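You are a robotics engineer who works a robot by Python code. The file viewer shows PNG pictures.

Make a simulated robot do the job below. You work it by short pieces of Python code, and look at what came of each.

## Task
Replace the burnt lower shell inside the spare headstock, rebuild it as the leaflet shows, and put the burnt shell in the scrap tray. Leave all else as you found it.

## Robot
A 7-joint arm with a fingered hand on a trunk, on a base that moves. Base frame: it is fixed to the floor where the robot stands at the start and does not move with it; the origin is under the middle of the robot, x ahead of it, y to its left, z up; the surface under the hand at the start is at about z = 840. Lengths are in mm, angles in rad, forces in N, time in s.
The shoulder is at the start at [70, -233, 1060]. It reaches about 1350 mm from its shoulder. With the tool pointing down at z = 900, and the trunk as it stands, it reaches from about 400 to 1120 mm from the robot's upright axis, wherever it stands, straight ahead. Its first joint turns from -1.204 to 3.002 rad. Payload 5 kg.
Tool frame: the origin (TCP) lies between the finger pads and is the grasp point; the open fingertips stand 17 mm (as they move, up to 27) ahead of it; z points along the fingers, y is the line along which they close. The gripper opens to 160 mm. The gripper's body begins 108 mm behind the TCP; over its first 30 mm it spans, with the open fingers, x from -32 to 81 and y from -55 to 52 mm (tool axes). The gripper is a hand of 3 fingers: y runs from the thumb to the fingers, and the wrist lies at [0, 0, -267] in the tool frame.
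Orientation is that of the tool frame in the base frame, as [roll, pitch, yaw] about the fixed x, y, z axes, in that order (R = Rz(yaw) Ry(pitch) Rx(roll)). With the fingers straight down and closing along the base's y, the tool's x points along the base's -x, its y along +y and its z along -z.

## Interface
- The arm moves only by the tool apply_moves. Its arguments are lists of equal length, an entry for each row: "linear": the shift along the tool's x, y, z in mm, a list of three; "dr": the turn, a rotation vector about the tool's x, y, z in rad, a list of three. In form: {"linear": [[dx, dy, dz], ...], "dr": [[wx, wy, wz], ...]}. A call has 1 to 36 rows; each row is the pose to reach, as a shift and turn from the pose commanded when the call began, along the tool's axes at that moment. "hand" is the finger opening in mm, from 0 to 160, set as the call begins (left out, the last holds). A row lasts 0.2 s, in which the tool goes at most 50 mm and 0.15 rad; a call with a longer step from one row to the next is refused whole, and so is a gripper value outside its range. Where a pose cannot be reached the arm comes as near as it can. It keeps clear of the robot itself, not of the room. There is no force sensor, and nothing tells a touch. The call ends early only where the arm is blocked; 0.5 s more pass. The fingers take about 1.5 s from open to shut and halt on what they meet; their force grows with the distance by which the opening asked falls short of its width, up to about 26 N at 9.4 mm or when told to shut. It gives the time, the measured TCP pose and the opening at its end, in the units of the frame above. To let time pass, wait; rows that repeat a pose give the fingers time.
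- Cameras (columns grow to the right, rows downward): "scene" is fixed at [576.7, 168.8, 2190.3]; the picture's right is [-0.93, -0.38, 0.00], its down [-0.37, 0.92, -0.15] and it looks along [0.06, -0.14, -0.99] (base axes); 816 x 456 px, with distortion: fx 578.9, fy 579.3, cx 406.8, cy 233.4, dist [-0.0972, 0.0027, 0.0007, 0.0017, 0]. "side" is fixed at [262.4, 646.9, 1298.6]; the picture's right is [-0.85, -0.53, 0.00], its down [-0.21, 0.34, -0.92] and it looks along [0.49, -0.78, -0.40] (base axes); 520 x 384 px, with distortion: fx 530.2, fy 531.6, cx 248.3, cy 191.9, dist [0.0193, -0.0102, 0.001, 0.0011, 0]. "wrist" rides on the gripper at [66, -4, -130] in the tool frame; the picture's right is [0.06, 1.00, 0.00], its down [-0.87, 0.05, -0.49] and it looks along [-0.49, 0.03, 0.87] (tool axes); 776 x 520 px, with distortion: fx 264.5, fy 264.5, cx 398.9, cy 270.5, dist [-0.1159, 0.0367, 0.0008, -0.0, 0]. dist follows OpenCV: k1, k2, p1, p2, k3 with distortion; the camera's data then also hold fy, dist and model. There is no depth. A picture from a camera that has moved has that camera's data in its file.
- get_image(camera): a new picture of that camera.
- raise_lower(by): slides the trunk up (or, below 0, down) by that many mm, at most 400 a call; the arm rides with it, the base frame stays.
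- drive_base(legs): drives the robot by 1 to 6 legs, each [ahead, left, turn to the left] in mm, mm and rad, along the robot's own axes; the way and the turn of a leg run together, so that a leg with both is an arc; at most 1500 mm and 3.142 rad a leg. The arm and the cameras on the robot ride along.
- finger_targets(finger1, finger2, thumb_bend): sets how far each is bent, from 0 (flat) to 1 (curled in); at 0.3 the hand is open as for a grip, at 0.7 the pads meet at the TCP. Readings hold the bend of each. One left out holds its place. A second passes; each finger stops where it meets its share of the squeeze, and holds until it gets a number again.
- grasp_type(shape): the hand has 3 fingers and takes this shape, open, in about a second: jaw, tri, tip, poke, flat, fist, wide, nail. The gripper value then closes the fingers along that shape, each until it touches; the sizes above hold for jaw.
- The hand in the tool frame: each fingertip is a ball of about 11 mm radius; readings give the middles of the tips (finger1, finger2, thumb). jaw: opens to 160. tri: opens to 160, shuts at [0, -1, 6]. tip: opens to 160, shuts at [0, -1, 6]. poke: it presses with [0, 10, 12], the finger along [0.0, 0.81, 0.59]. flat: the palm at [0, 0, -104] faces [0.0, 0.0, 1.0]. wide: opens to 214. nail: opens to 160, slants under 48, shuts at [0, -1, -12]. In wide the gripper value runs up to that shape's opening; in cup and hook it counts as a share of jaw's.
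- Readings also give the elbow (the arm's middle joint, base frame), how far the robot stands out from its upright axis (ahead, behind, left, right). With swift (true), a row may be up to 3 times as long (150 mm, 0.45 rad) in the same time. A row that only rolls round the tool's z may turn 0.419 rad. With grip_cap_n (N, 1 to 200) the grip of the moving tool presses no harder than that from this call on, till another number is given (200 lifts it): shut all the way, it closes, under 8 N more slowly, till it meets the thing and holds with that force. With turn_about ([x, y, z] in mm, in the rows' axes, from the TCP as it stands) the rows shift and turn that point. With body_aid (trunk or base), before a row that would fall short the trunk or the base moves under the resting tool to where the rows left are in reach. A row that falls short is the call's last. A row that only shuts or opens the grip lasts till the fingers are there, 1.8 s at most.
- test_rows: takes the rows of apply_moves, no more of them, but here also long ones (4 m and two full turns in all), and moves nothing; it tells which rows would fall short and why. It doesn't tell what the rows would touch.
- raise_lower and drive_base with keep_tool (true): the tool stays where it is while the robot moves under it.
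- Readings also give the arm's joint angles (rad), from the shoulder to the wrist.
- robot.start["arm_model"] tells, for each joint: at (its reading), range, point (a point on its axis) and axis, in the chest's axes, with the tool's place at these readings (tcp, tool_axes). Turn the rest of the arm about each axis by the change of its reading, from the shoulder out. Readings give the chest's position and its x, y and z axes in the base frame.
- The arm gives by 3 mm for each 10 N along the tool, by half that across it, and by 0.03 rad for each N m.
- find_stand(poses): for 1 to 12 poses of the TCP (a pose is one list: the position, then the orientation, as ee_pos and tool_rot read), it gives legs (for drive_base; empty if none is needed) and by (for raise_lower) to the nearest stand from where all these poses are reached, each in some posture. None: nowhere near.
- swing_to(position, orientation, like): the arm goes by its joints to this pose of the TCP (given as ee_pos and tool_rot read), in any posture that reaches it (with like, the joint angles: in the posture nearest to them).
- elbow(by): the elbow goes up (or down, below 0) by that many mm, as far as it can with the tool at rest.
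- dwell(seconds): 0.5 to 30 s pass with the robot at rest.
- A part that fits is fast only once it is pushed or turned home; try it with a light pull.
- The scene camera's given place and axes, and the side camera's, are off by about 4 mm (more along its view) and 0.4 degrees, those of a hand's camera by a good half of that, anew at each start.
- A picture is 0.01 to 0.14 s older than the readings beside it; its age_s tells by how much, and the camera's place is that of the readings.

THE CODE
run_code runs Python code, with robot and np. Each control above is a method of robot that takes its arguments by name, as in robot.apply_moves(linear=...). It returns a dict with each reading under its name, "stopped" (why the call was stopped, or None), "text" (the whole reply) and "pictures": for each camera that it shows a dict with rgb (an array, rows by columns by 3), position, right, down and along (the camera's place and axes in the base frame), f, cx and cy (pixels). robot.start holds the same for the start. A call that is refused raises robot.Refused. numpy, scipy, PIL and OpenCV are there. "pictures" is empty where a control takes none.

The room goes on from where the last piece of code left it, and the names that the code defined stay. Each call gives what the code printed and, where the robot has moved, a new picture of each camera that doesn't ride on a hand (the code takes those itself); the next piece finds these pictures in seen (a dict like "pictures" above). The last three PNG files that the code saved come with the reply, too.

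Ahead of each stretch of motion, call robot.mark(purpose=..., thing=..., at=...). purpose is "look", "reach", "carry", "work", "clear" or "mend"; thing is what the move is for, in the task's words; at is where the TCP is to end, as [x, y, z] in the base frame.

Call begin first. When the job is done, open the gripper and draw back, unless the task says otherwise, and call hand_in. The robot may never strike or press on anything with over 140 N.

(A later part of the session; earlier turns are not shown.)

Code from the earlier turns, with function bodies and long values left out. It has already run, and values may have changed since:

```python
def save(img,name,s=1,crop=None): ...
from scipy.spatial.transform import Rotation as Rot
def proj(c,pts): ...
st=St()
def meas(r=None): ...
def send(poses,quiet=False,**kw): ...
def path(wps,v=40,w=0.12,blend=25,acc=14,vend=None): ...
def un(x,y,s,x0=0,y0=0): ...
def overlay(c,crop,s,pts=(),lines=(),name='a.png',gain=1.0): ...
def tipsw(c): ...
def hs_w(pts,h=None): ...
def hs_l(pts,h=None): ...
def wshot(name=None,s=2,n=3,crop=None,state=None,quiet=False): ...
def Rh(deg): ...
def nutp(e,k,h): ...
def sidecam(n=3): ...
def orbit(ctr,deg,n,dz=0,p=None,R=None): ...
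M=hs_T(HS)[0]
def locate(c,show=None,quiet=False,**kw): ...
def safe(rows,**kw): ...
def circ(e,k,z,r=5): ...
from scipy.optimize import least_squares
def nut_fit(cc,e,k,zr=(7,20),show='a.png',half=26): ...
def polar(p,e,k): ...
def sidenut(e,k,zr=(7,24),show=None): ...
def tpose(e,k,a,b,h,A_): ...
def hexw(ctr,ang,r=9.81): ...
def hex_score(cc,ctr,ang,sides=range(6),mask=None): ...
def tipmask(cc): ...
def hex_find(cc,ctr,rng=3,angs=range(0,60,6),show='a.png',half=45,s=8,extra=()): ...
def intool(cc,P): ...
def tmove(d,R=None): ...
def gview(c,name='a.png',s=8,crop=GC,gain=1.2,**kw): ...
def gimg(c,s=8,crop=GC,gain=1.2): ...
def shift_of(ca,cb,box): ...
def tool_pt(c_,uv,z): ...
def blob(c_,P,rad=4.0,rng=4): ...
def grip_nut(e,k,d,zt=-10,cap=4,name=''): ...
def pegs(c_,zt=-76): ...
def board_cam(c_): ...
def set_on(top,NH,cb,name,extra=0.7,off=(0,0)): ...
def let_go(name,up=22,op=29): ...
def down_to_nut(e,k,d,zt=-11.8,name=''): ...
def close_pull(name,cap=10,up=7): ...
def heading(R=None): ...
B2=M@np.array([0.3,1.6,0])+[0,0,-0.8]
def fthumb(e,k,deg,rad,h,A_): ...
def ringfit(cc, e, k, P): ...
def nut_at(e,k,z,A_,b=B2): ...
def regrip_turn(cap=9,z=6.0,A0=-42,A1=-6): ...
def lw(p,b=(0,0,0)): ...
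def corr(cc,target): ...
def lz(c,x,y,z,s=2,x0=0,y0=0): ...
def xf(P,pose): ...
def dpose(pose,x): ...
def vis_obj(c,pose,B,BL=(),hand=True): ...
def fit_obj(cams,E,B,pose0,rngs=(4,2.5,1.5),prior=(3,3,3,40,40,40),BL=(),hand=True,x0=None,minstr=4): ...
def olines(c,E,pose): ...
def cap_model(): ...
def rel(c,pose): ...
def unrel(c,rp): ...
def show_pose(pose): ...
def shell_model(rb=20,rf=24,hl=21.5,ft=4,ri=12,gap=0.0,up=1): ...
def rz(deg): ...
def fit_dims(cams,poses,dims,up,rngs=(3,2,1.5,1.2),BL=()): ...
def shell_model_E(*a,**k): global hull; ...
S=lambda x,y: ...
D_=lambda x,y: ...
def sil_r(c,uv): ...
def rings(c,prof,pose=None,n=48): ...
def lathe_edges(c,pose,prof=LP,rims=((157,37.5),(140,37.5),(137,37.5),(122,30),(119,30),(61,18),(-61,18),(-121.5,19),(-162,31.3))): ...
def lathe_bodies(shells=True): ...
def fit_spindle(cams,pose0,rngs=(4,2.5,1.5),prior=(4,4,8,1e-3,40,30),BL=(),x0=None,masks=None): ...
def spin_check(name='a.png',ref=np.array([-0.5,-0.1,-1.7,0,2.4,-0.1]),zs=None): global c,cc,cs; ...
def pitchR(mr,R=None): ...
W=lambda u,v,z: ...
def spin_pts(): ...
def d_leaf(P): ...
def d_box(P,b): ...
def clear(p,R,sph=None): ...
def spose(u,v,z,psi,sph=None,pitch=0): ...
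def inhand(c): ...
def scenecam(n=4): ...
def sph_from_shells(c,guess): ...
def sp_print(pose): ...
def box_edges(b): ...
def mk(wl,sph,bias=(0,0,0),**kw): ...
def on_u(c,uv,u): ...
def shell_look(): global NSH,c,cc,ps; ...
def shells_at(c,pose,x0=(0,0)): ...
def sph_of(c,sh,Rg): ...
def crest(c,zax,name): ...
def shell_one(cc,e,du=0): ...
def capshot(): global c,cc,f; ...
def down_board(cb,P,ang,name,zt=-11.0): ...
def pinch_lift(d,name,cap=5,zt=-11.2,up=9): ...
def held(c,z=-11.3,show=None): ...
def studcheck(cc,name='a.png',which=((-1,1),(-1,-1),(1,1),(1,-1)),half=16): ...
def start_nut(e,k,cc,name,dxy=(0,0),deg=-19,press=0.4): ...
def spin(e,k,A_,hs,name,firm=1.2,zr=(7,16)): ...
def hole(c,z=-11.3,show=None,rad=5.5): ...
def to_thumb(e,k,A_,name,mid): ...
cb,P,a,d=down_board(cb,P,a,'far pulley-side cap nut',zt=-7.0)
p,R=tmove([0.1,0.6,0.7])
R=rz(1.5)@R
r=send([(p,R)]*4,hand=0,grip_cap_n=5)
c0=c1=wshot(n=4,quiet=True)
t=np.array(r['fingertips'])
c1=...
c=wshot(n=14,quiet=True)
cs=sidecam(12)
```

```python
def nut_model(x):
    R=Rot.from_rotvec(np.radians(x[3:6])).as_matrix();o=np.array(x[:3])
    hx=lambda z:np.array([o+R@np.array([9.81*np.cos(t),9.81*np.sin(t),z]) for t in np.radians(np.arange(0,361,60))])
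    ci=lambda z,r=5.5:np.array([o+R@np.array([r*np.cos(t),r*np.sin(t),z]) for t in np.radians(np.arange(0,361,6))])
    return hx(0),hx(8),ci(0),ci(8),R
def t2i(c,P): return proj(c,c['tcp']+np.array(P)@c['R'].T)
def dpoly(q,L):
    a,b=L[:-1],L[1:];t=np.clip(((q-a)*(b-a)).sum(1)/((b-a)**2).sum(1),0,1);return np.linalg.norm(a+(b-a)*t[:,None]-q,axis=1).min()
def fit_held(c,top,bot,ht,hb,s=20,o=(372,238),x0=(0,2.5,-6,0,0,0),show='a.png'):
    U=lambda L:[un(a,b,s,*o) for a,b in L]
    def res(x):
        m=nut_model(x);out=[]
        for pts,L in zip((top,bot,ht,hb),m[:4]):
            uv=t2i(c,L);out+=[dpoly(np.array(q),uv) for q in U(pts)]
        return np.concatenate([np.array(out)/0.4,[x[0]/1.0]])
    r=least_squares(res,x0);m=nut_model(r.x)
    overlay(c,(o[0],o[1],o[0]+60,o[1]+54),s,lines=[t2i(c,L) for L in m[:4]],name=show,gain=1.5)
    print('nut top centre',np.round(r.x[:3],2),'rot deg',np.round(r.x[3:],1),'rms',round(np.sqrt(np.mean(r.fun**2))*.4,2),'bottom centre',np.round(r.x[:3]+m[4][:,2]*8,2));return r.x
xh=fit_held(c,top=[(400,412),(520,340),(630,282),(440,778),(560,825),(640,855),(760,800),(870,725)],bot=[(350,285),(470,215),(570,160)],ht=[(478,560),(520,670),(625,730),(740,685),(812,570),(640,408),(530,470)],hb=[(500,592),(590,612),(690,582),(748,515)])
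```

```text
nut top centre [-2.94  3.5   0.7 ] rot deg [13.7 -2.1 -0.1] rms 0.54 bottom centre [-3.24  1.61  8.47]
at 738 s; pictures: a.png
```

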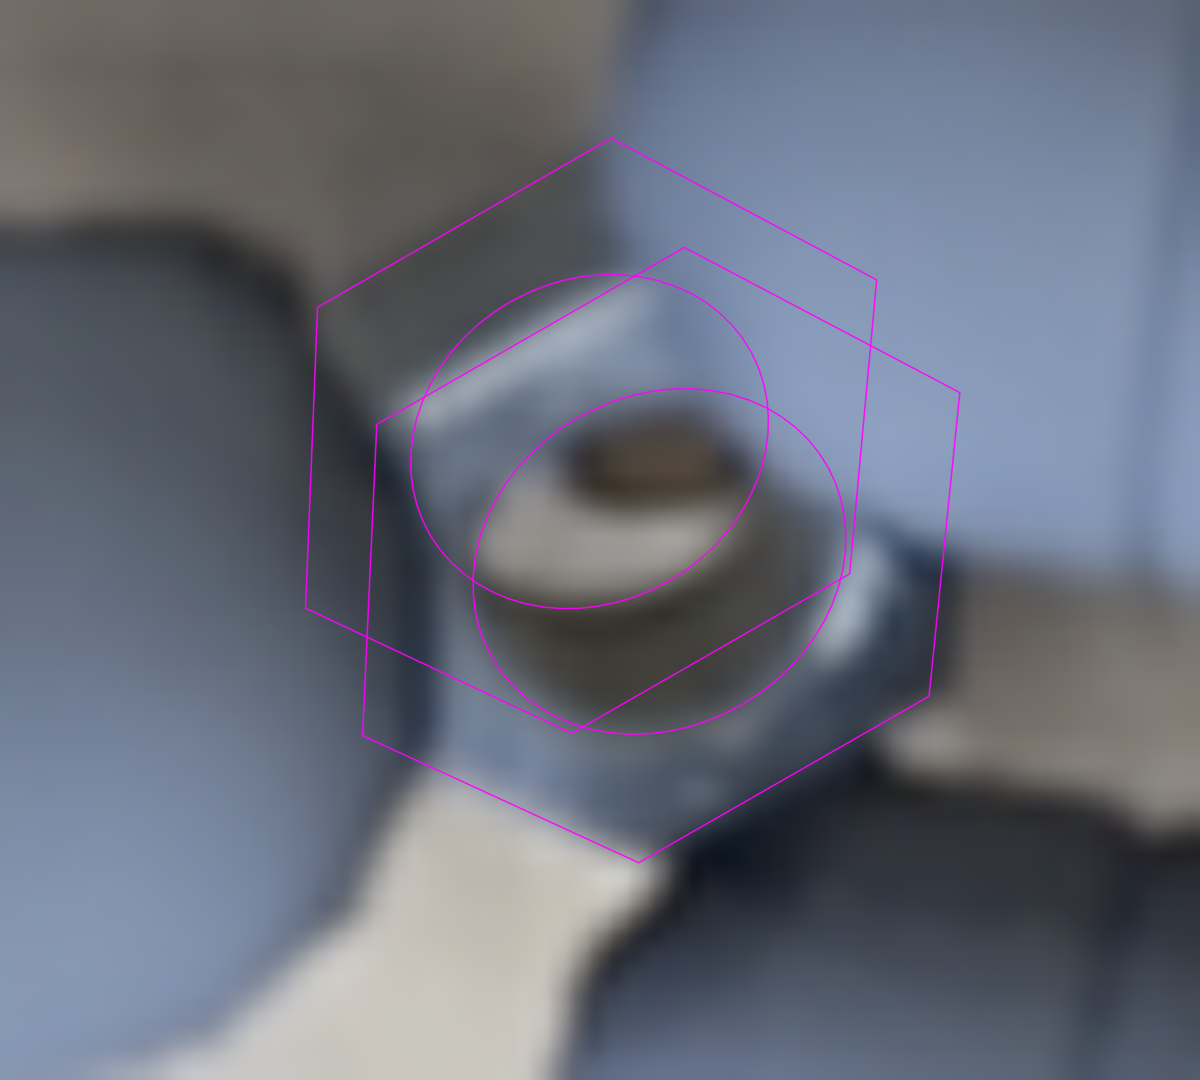

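```python
cprev=c
st.last=robot.dwell(seconds=2.0)
c=wshot(n=10,quiet=True);print(c['tips'])
save(np.hstack([gimg(x,14,(372,238,432,292),gain=1.5) for x in(cprev,c)]),'a.png')
```

```text
[[15.6, 10.9, -10.6], [-14.4, 10.5, -10.5], [0.3, -14.6, -12.5]]
at 740 s; pictures: scene, side, a.png
```

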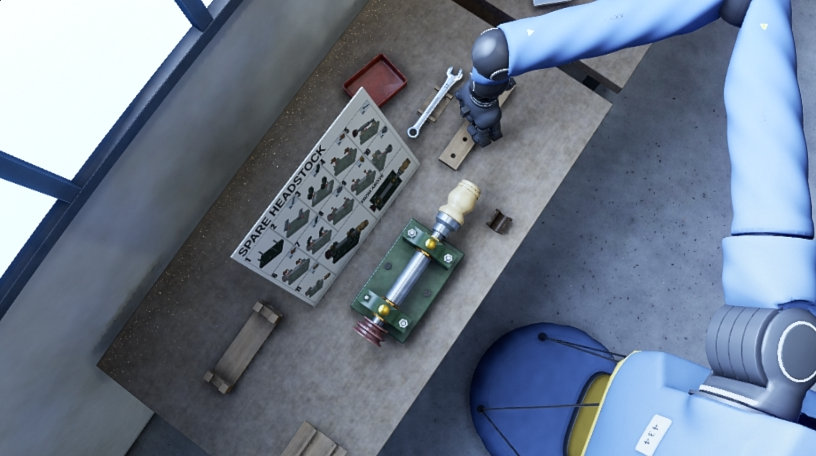

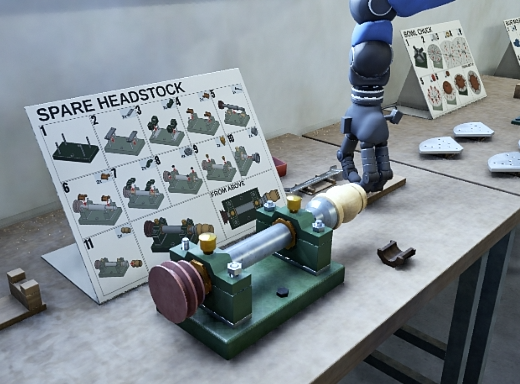

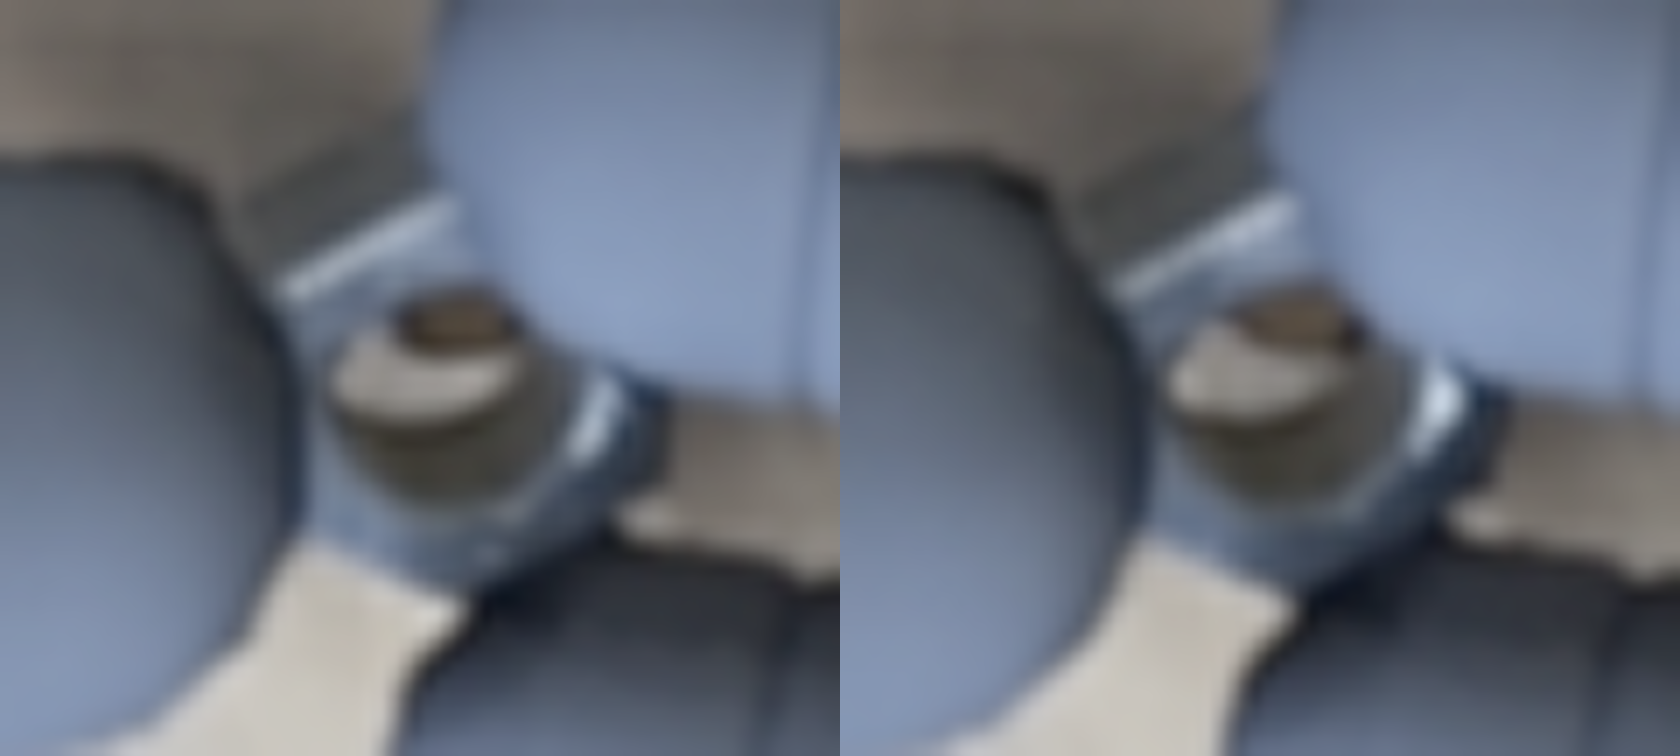

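```python
def Rx(deg): return Rot.from_rotvec([np.radians(deg),0,0]).as_matrix()
TILT=15.5
NTOP=np.array([0,3.3,-4.8]);NBOT=NTOP+Rx(TILT)@np.array([0,0,8.])
R=Rh(-16)@Rx(-TILT);print(np.round(R@Rx(TILT)[:,2],3))
p=nutp(1,1,15+6)+M@np.array([0,0.3,0])-R@NBOT-B2
rows=path([(st.p+[0,0,30],st.R,20),(hs_w([-350,76,36]),Rh(54),36),(hs_w([-200,60,62]),Rh(30),42),(hs_w([-10,50,64]),Rh(0)@Rx(-6),42),(p+[0,0,36],R,32),(p+[0,0,14],R,18),(p,R,9)],v=42,w=0.13,blend=18,acc=9)
print(len(rows))
robot.mark(purpose='carry',thing='far pulley-side cap nut',at=list(map(float,p-[0,0,14])))
safe(rows,grip_cap_n=3)
c=wshot(n=10);cc=locate(c)
print('stud top in tool',intool(cc,nutp(1,1,15)))
overlay(cc,(372,238,432,292),20,lines=[proj(cc,circ(1,1,15)),proj(cc,circ(1,1,0))],name='a.png',gain=1.5)
save(c['rgb'],'w.png',2)
cs=sidecam(12);save(cs['rgb'],'s.png',12,(145,200,235,275))
```

```text
[ 0. -0. -1.]
20
t 744.1 pos [668.  157.7 960. ] H [ 83.89  43.33 960.  ] err [ 0.85 -0.51  0.66] rot err [-1.4 -2.7  4.1] open 1.8 stop None
   tips [[15.6, 10.9, -10.6], [-14.4, 10.5, -10.5], [0.3, -14.6, -12.5]] q [1.707, 0.705, -1.857, 2.098, -1.094, -0.094, 1.854]
pic 266 tcp local [83.61 46.78 24.33] off cmd [0.84 0.6  0.04] rot [-2.8 -2.5  2.4]
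  fit: tcp shift [-1.52 -0.55  0.45] rot [ 2.65 -2.67  6.94] n 414 md 0.27
stud top in tool [-0.92  0.42 10.28]
at 744 s; pictures: scene, side, a.png, w.png, s.png
```

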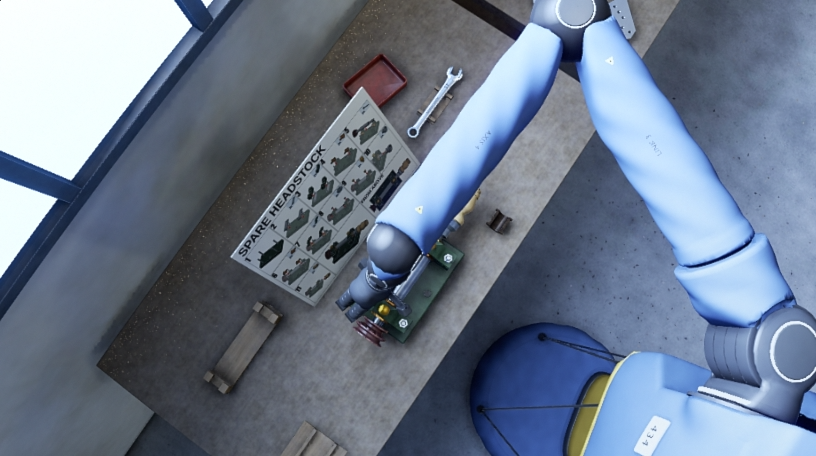

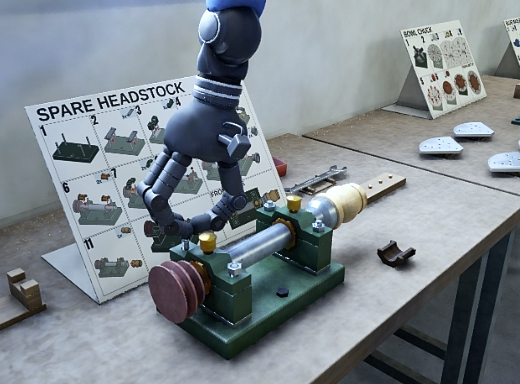

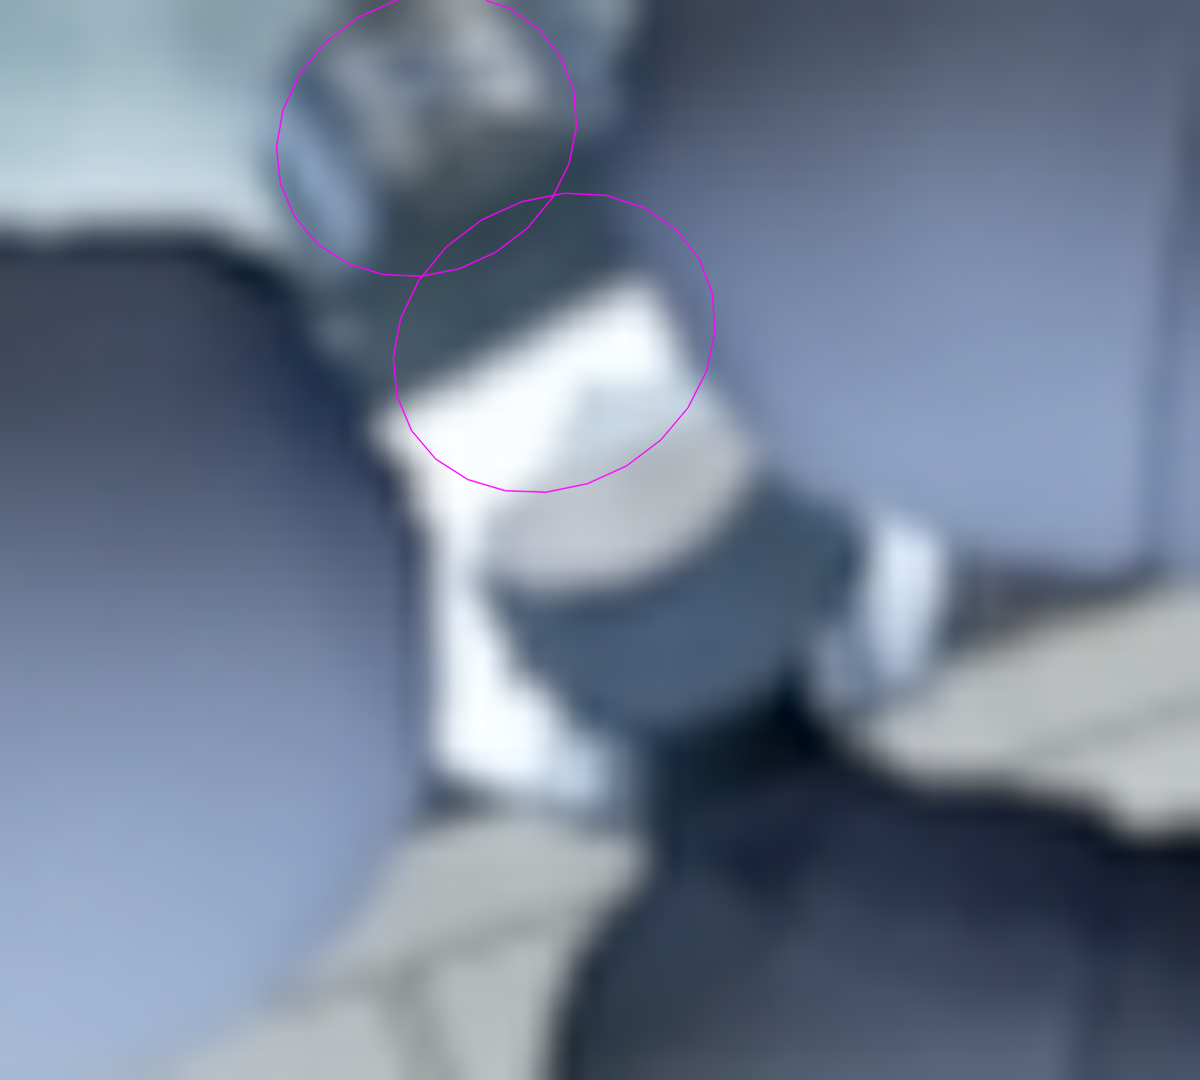

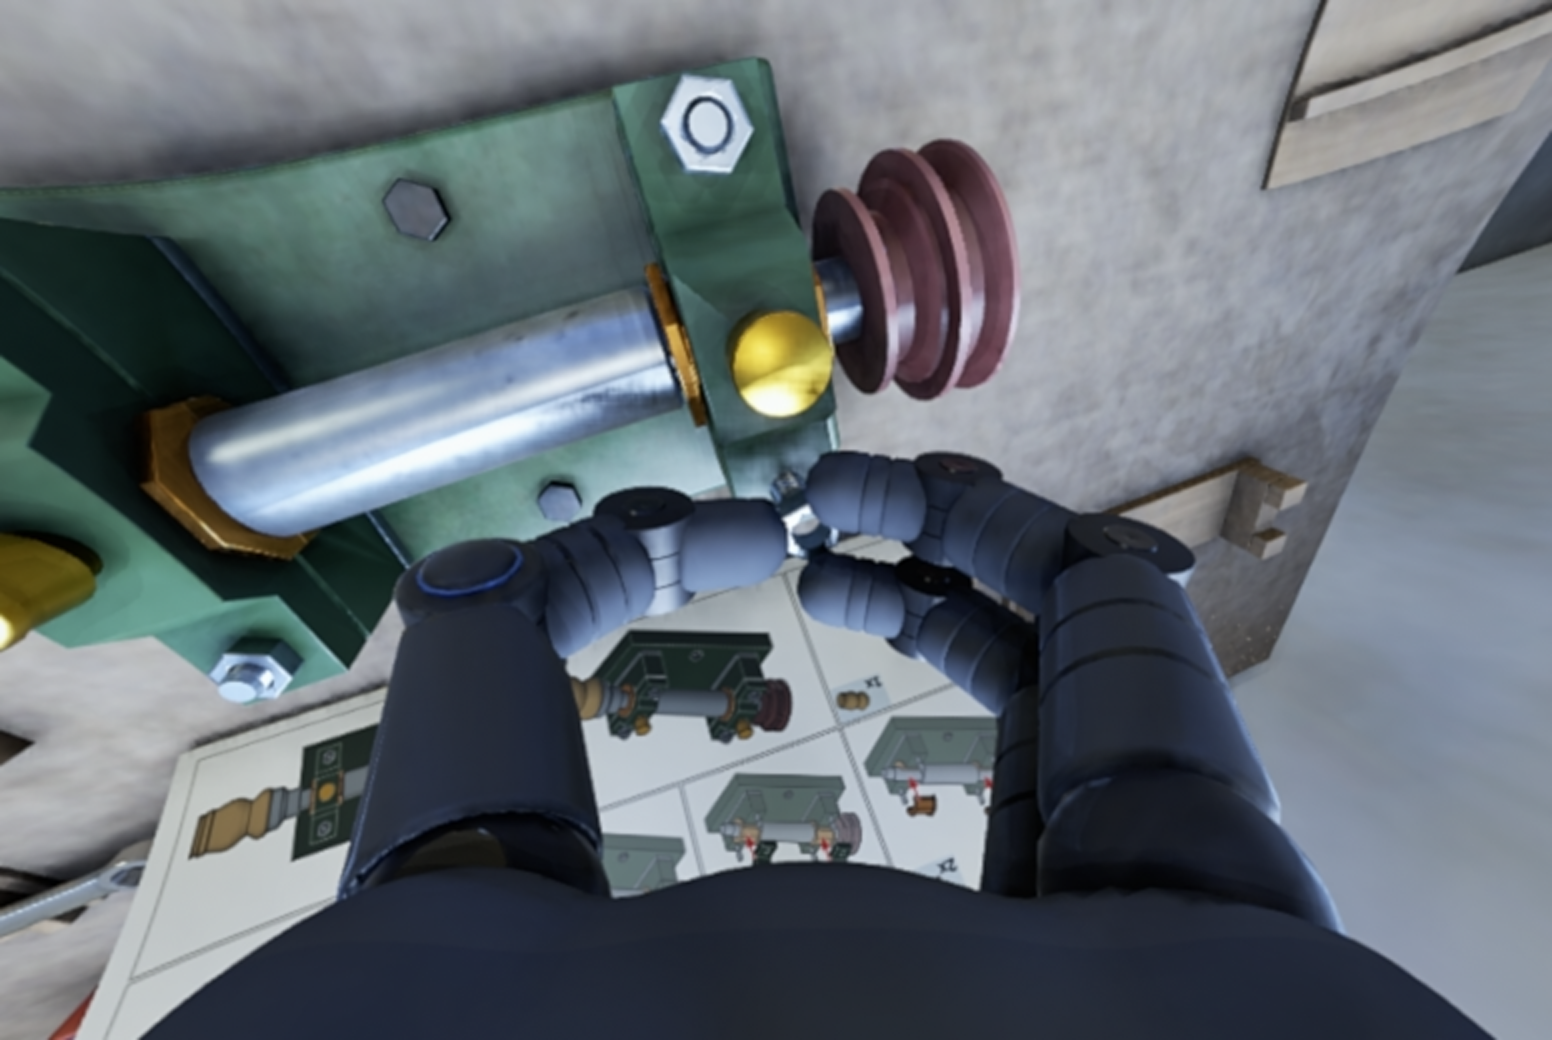

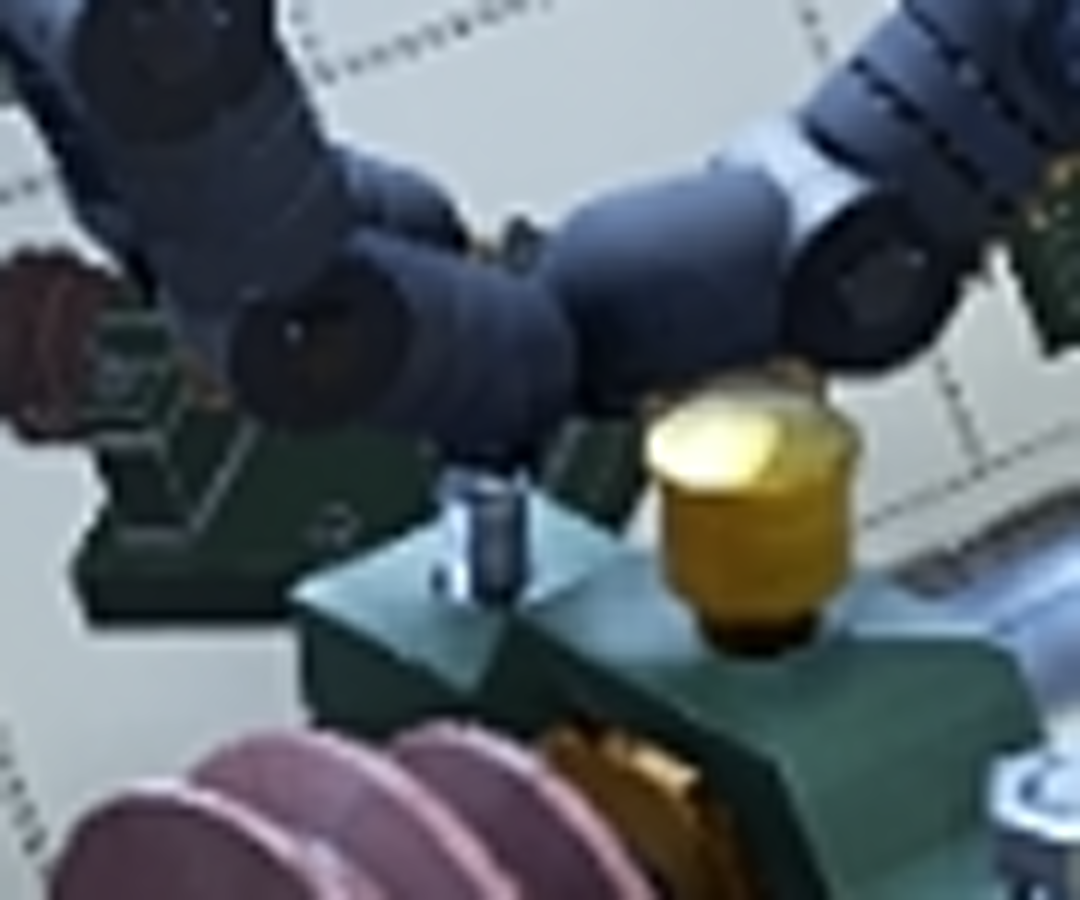

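```python
def fit_held(c,top,bot,ht,hb,s=20,o=(372,238),x0=(0,2.5,-6,10,0,0),show='a.png',xg=0.1,extra=()):
    U=lambda L:[un(a,b,s,*o) for a,b in L]
    def res(x):
        m=nut_model(x);out=[]
        for pts,L in zip((top,bot,ht,hb),m[:4]):
            uv=t2i(c,L);out+=[dpoly(np.array(q),uv) for q in U(pts)]
        return np.concatenate([np.array(out)/0.4,[(x[0]+m[4][0,2]*4-xg)/0.05]])
    r=least_squares(res,x0);m=nut_model(r.x)
    overlay(c,(o[0],o[1],o[0]+60,o[1]+54),s,lines=[t2i(c,L) for L in m[:4]]+list(extra),name=show,gain=1.5)
    print('nut top centre',np.round(r.x[:3],2),'rot deg',np.round(r.x[3:],1),'rms',round(np.sqrt(np.mean(r.fun**2))*.4,2),'bottom centre',np.round(r.x[:3]+m[4][:,2]*8,2));return r.x
xh=fit_held(cc,top=[(385,412),(520,345),(640,280),(440,785),(560,822),(630,845),(850,735),(945,640)],bot=[(350,280),(470,212),(570,155)],ht=[(478,575),(545,690),(650,740),(780,675),(860,545),(590,400)],hb=[(500,592),(570,597),(680,555),(752,470)])
m=nut_model(xh);NB=xh[:3]+m[4][:,2]*8
print('nut bottom local',hs_l(cc['tcp']+cc['R']@NB),'axis',M.T@cc['R']@m[4][:,2])
studcheck(cc,'b.png',which=((1,1),(1,-1)),half=22)
```

```text
nut top centre [ 0.13  3.59 -4.57] rot deg [17.1 -0.7  0.5] rms 0.4 bottom centre [0.05 1.24 3.08]
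nut bottom local [84.05 46.73 22.15] axis [-0.03  0.01 -1.  ]
at 744 s; pictures: a.png, b.png
```

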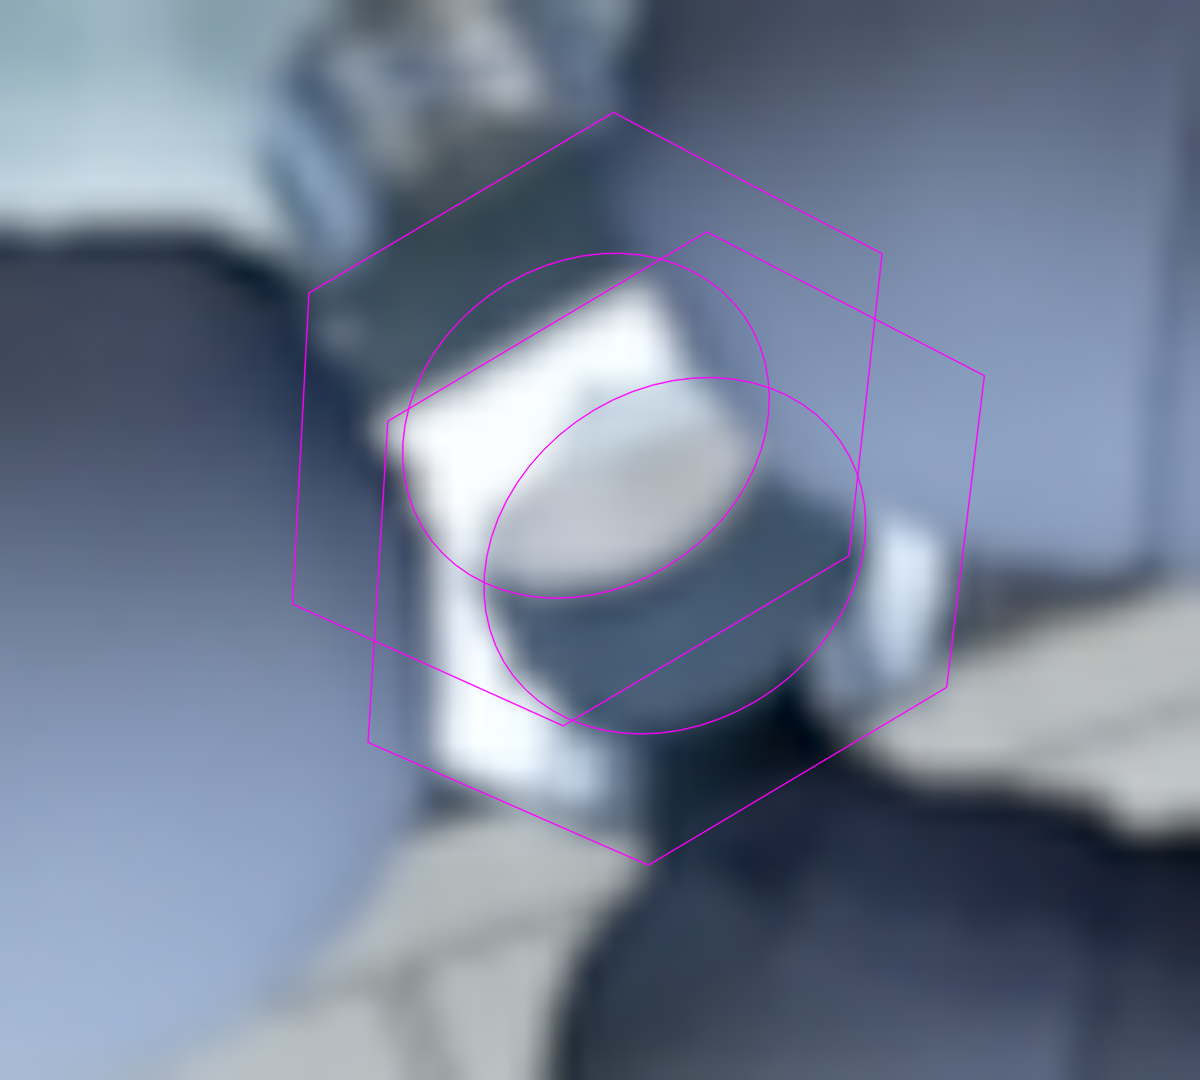

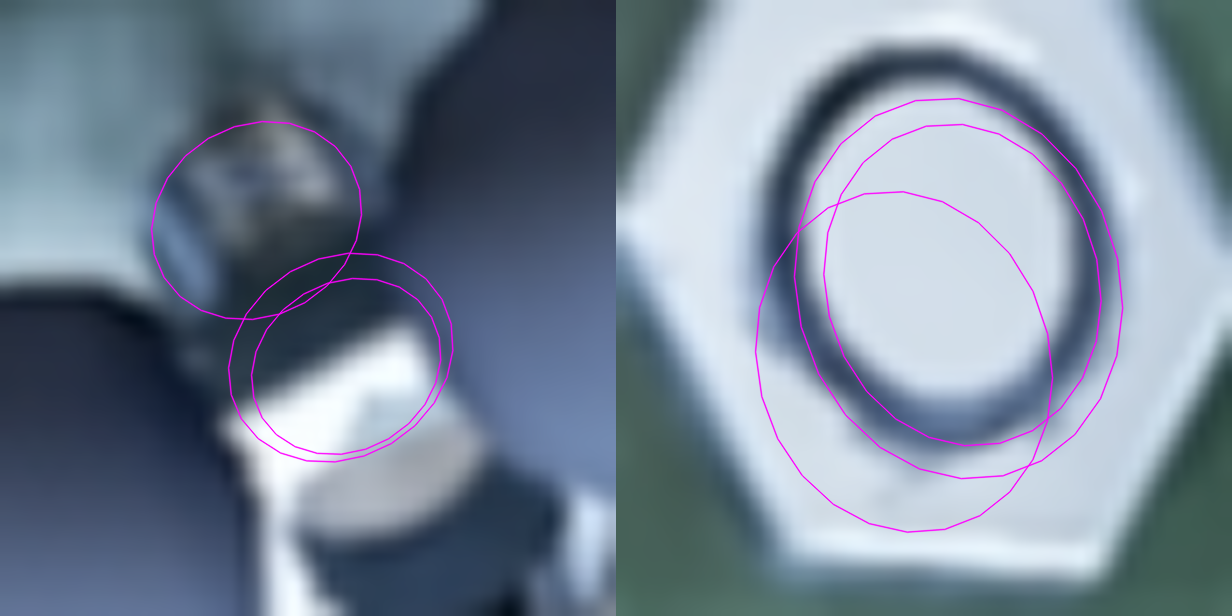

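```python
p0=st.p.copy()
rows=[(p0+M@np.array([0.8*s,0.95*s,-z]),st.R) for s,z in((0.7,2),(1,4.2),(1,6.3))]
r=send(rows)
c=wshot(n=10);cc=locate(c)
print('nut bottom local',hs_l(cc['tcp']+cc['R']@NB))
overlay(cc,(372,238,432,292),20,lines=[proj(cc,circ(1,1,15,4.2))]+[t2i(cc,L) for L in m[2:4]],name='a.png',gain=1.5)
```

```text
t 745.1 pos [669.7 159.3 951.8] H [ 85.82  44.64 951.8 ] err [ 1.45  0.51 -1.24] rot err [-3.1 -1.7  4.1] open 1.8 stop None
   tips [[15.6, 10.9, -10.6], [-14.4, 10.5, -10.5], [0.3, -14.6, -12.5]] q [1.696, 0.703, -1.859, 2.093, -1.089, -0.103, 1.847]
pic 267 tcp local [83.57 49.51 16.67] off cmd [-0.01  2.39 -1.33] rot [-3.5 -2.9  1.7]
  fit: tcp shift [ 0.02 -1.6   0.86] rot [1.24 0.23 6.34] n 404 md 0.31
nut bottom local [85.54 48.42 14.89]
at 745 s; pictures: scene, side, a.png
```

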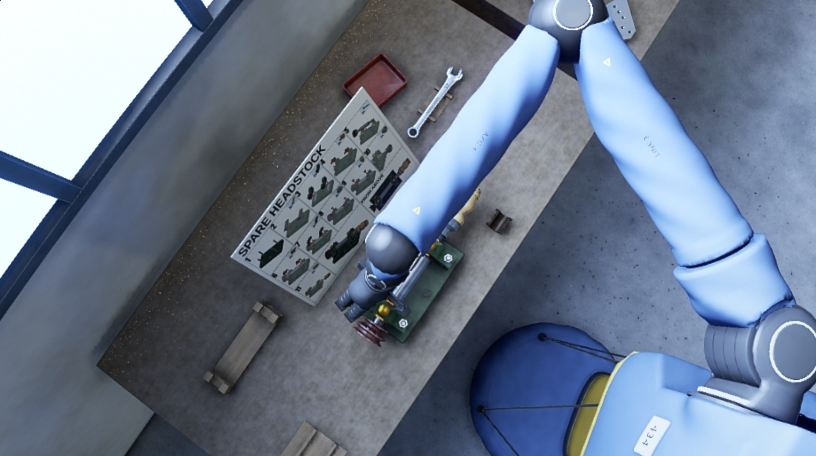

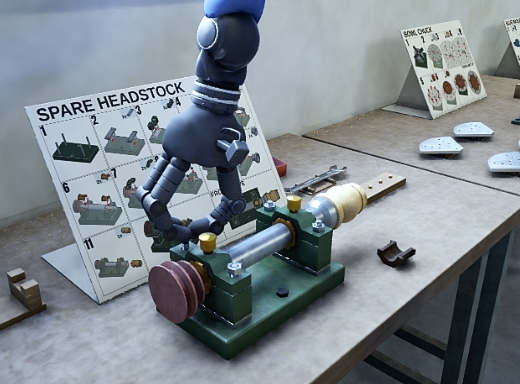

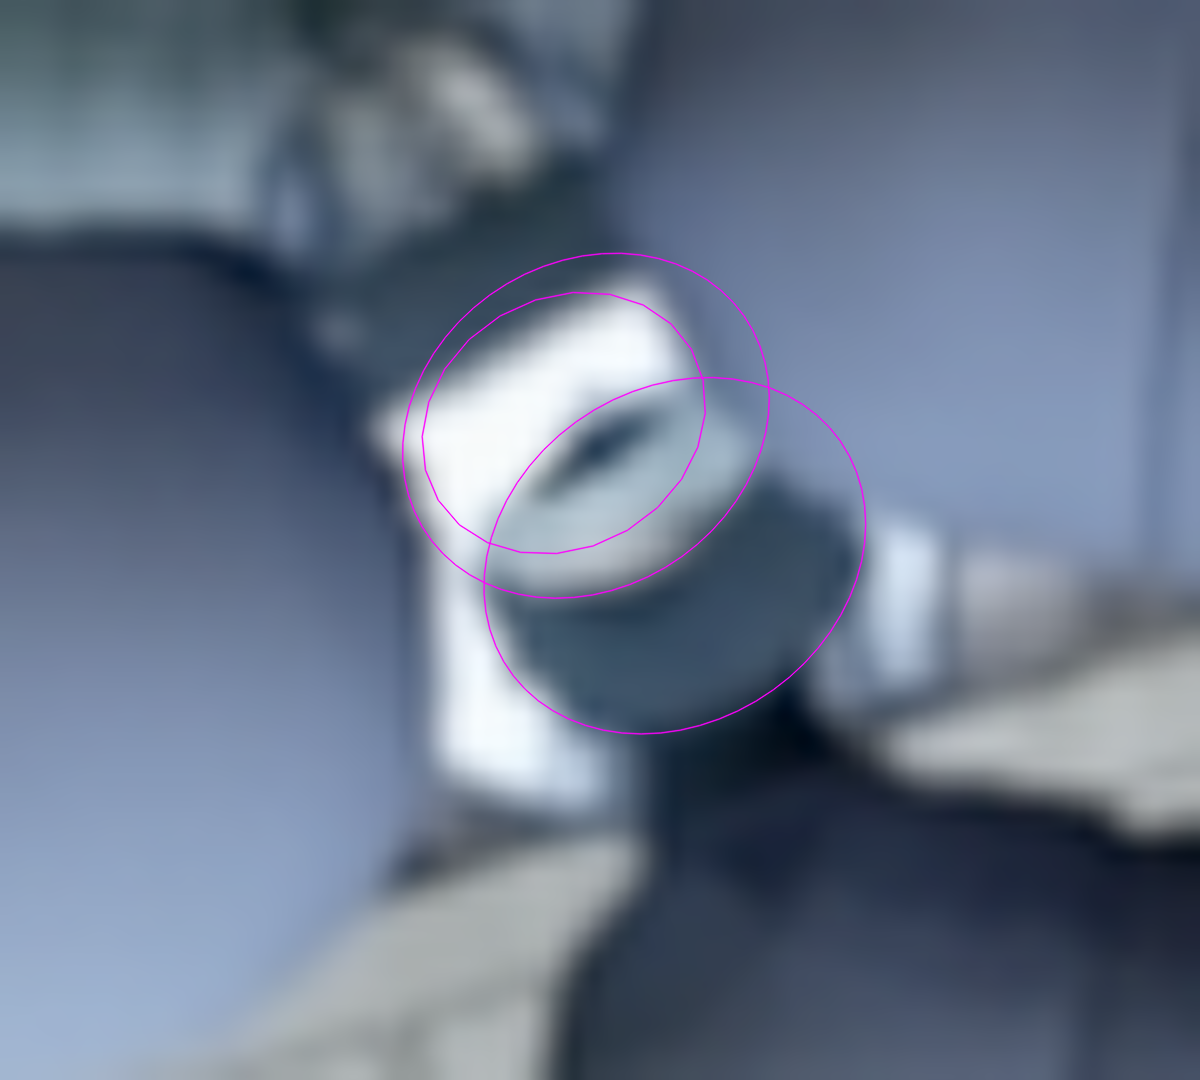

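```python
p0=st.p.copy()
rows=[(p0+M@np.array([-0.4*s,-0.5*s,-z]),st.R) for s,z in((1,1.0),(1,2.6),(1,4.8))]
r=send(rows)
c=wshot(n=10);cc=locate(c)
print('nut bottom local',hs_l(cc['tcp']+cc['R']@NB))
overlay(cc,(372,238,432,292),20,lines=[proj(cc,circ(1,1,15,4.2))]+[t2i(cc,L) for L in m[2:4]],name='a.png',gain=1.5)
cs=sidecam(12);save(cs['rgb'],'s.png',12,(145,200,255,275))
```

```text
t 746.0 pos [669.1 158.4 947.7] H [ 84.81  44.25 947.7 ] err [ 1.43 -0.1  -0.54] rot err [-2.7 -0.8  4.1] open 1.8 stop None
   tips [[15.6, 10.9, -10.6], [-14.4, 10.5, -10.5], [0.3, -14.6, -12.5]] q [1.689, 0.703, -1.861, 2.091, -1.086, -0.11, 1.845]
pic 268 tcp local [83.85 47.75 12.64] off cmd [ 0.67  1.13 -0.56] rot [-2.  -2.5  2.6]
  fit: tcp shift [-0.57 -0.37  0.26] rot [-0.9   1.94  5.93] n 375 md 0.3
nut bottom local [85.22 47.88 10.25]
at 746 s; pictures: scene, side, a.png, s.png
```

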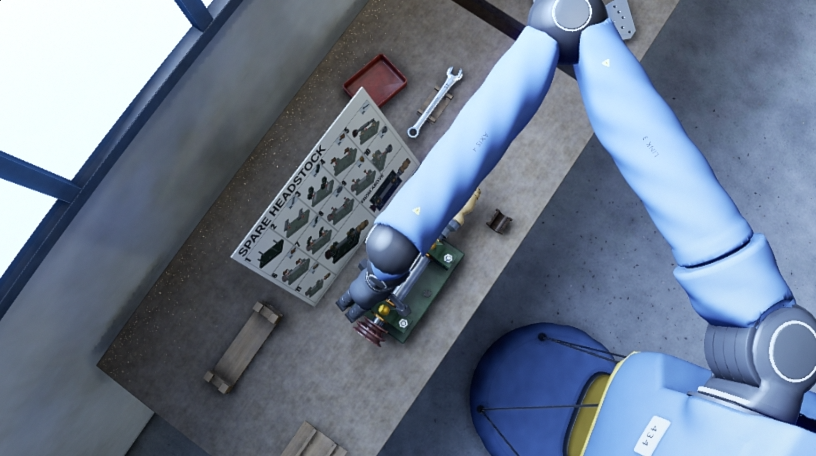

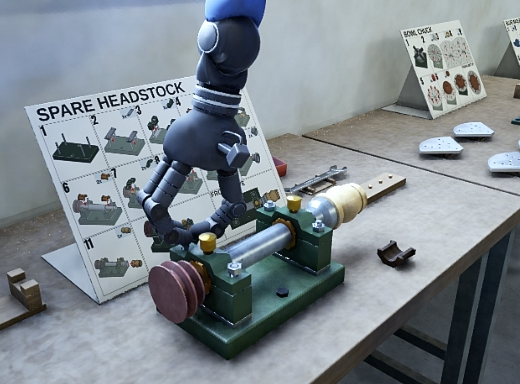

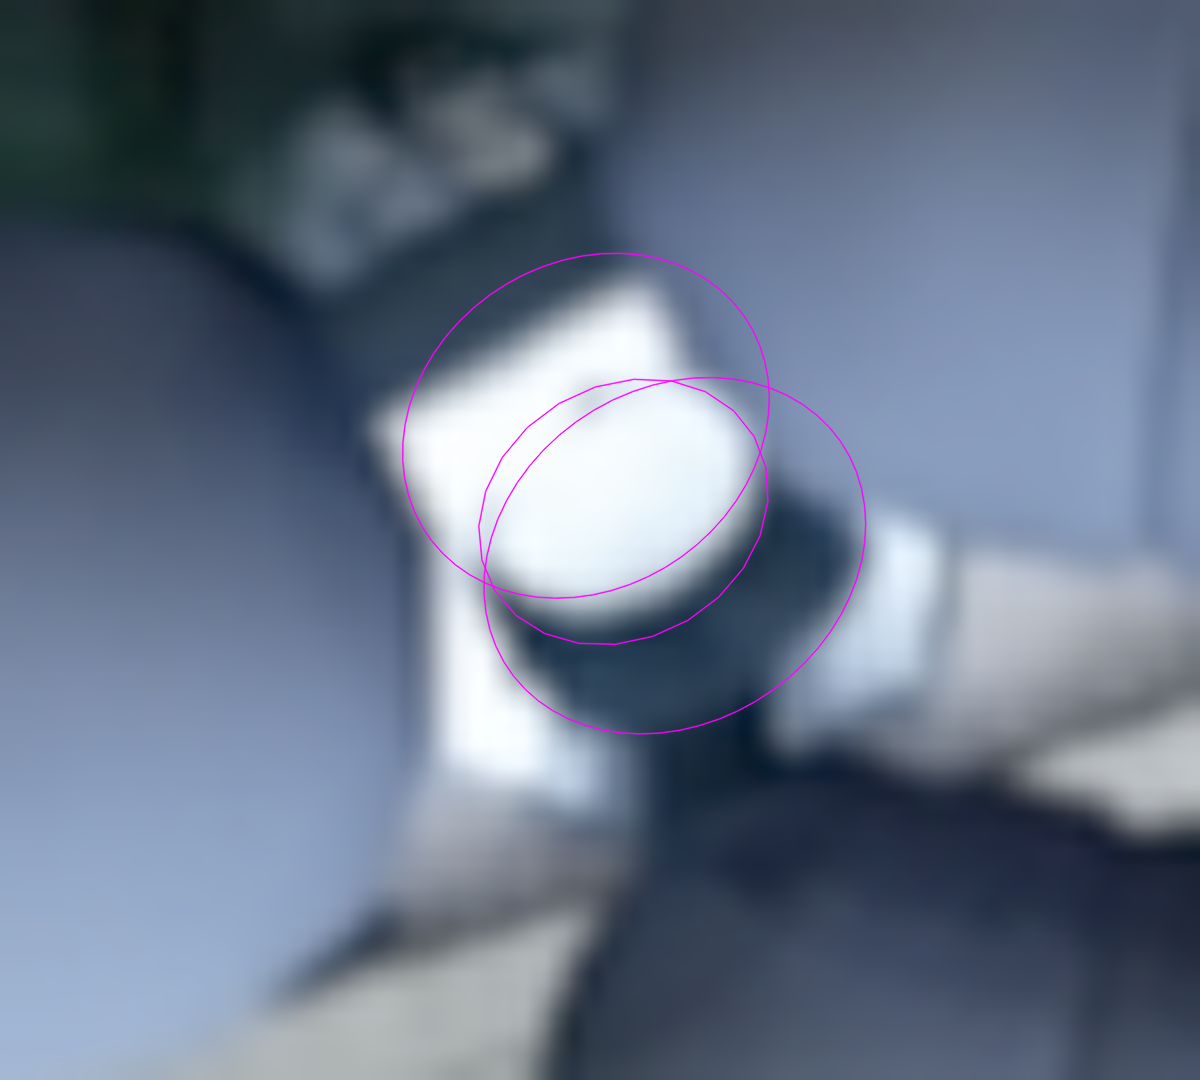

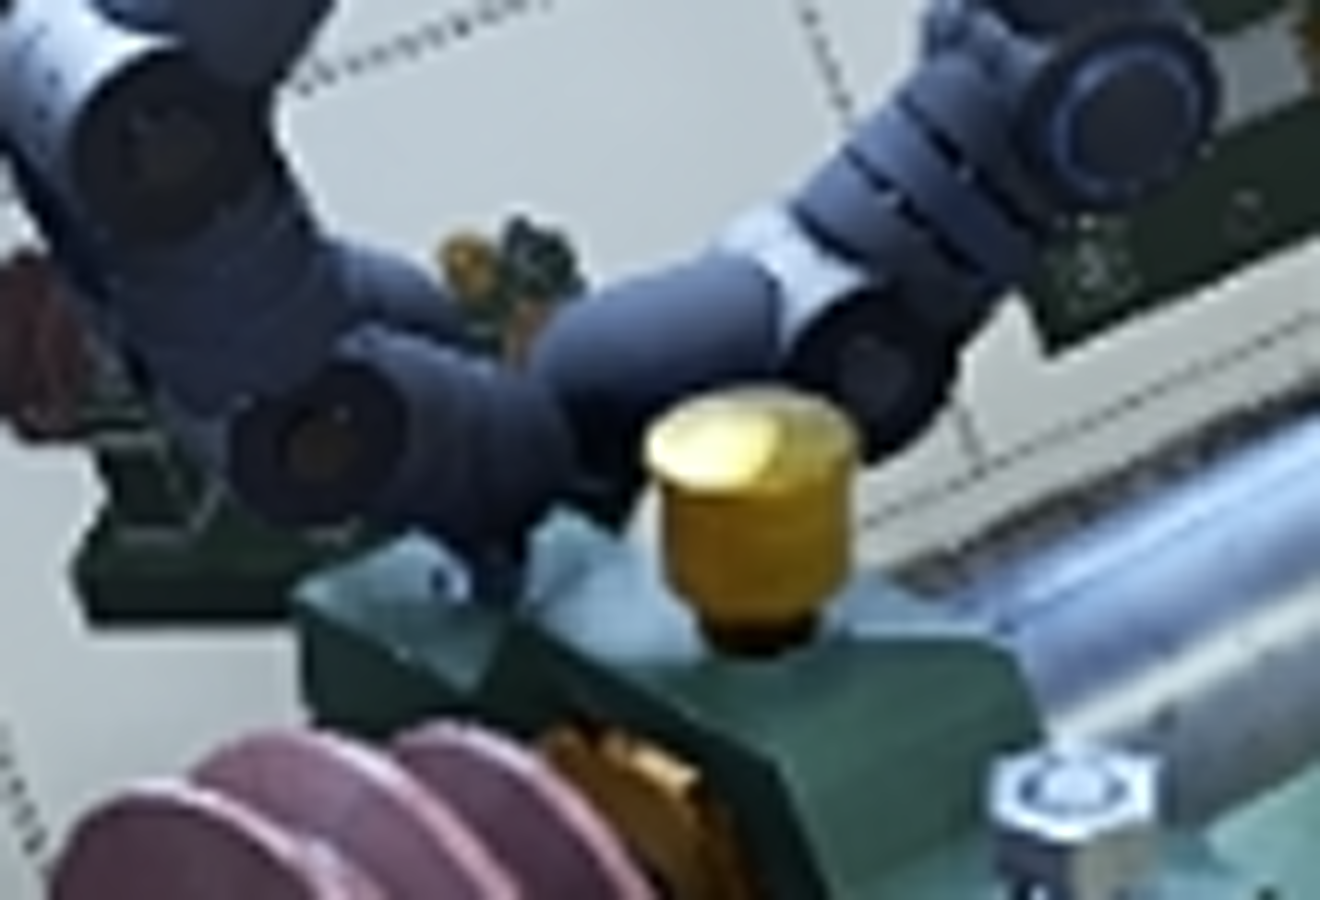

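```python
p1=st.p+M@np.array([-0.2,-0.1,-4.6]);R1=st.R
rows=[(st.p+(p1-st.p)*f,R1) for f in(0.5,1)]
ctr=p1+R1@NB
rows+=orbit(ctr,-7,2,p=p1,R=R1)
robot.mark(purpose='work',thing='far pulley-side cap nut',at=list(map(float,rows[-1][0])))
r=send(rows)
c=wshot(n=6);cc=locate(c);print('nut bottom local',hs_l(cc['tcp']+cc['R']@NB))
overlay(cc,(372,238,432,292),14,lines=[proj(cc,circ(1,1,15,4.2))],name='c.png',gain=1.5)
robot.mark(purpose='clear',thing='far pulley-side cap nut',at=list(map(float,st.p+[0,0,20])))
send([(st.p+[0,0,z],st.R) for z in(0.5,1.5,5,13,24)],hand=24,quiet=True)
p,R=tpose(1,1,16,24,14,90)
rows=path([(st.p+[0,0,34],Rh(-6)@Rx(-8),30),(p+[0,0,48],Rh(85),35),(p+[0,0,18],R,22),(p,R,14)],v=35,w=0.14,blend=12)
print([round(hs_l(x[0])[2]) for x in rows],[round(heading(x[1])) for x in rows])
robot.mark(purpose='reach',thing='far pulley-side cap nut',at=list(map(float,p)))
safe(rows,hand=140,grip_cap_n=200)
c=wshot(None,2,n=5);cc=locate(c)
print('thumb',polar(tipsw(cc)[2],1,1))
print(nut_fit(cc,1,1,zr=(10,18)),sidenut(1,1,(10,18),show='b.png'))
```

```text
t 747.2 pos [666.9 158.5 944.2] H [ 84.43  42.08 944.2 ] err [-0.42  0.05  0.56] rot err [-0.8  0.5  1.2] open 2.1 stop None
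   tips [[15.6, 10.9, -10.6], [-14.7, 9.8, -10.9], [0.3, -14.6, -12.5]] q [1.682, 0.696, -1.864, 2.101, -1.091, -0.155, 1.981]
pic 269 tcp local [83.01 46.1   9.48] off cmd [-0.04 -0.19  0.88] rot [-1.1  1.1 -0.4]
  fit: tcp shift [-0.28 -0.06 -0.51] rot [ 2.46  1.25 12.37] n 316 md 0.27
nut bottom local [84.62 46.76  6.33]
[39, 51, 64, 67, 67, 67, 67, 67, 67, 67, 67, 67, 67, 67, 63, 44, 29, 19] [-20, -14, -7, 1, 9, 17, 24, 32, 40, 48, 56, 63, 71, 79, 85, 89, 90, 90]
t 753.7 pos [612.3 187.5 953.1] H [100.8  -17.54 953.1 ] err [-0.07  0.53 -1.15] rot err [-5.7  1.9  1.2] open 140.4 stop None
   tips [[15.2, 80.8, 6.5], [-15.8, 79.3, 5.3], [0.5, -82.2, 5.0]] q [1.833, 0.456, -2.0, 2.093, -1.194, 0.049, 0.239]
pic 270 tcp local [ 99.9  -12.79  17.02] off cmd [ 0.8   0.71 -2.18] rot [-3.4  1.1  1.3]
  fit: tcp shift [-0.57 -1.04  1.85] rot [-0.92 -1.77  0.01] n 248 md 0.28
thumb [304.5  24.7  14. ]
(np.float64(36.4), np.float64(12.15), np.float64(46.2)) (np.float64(35.4), np.float64(14.18), np.float64(73.2))
at 754 s; pictures: scene, side, c.png, a.png, b.png
```

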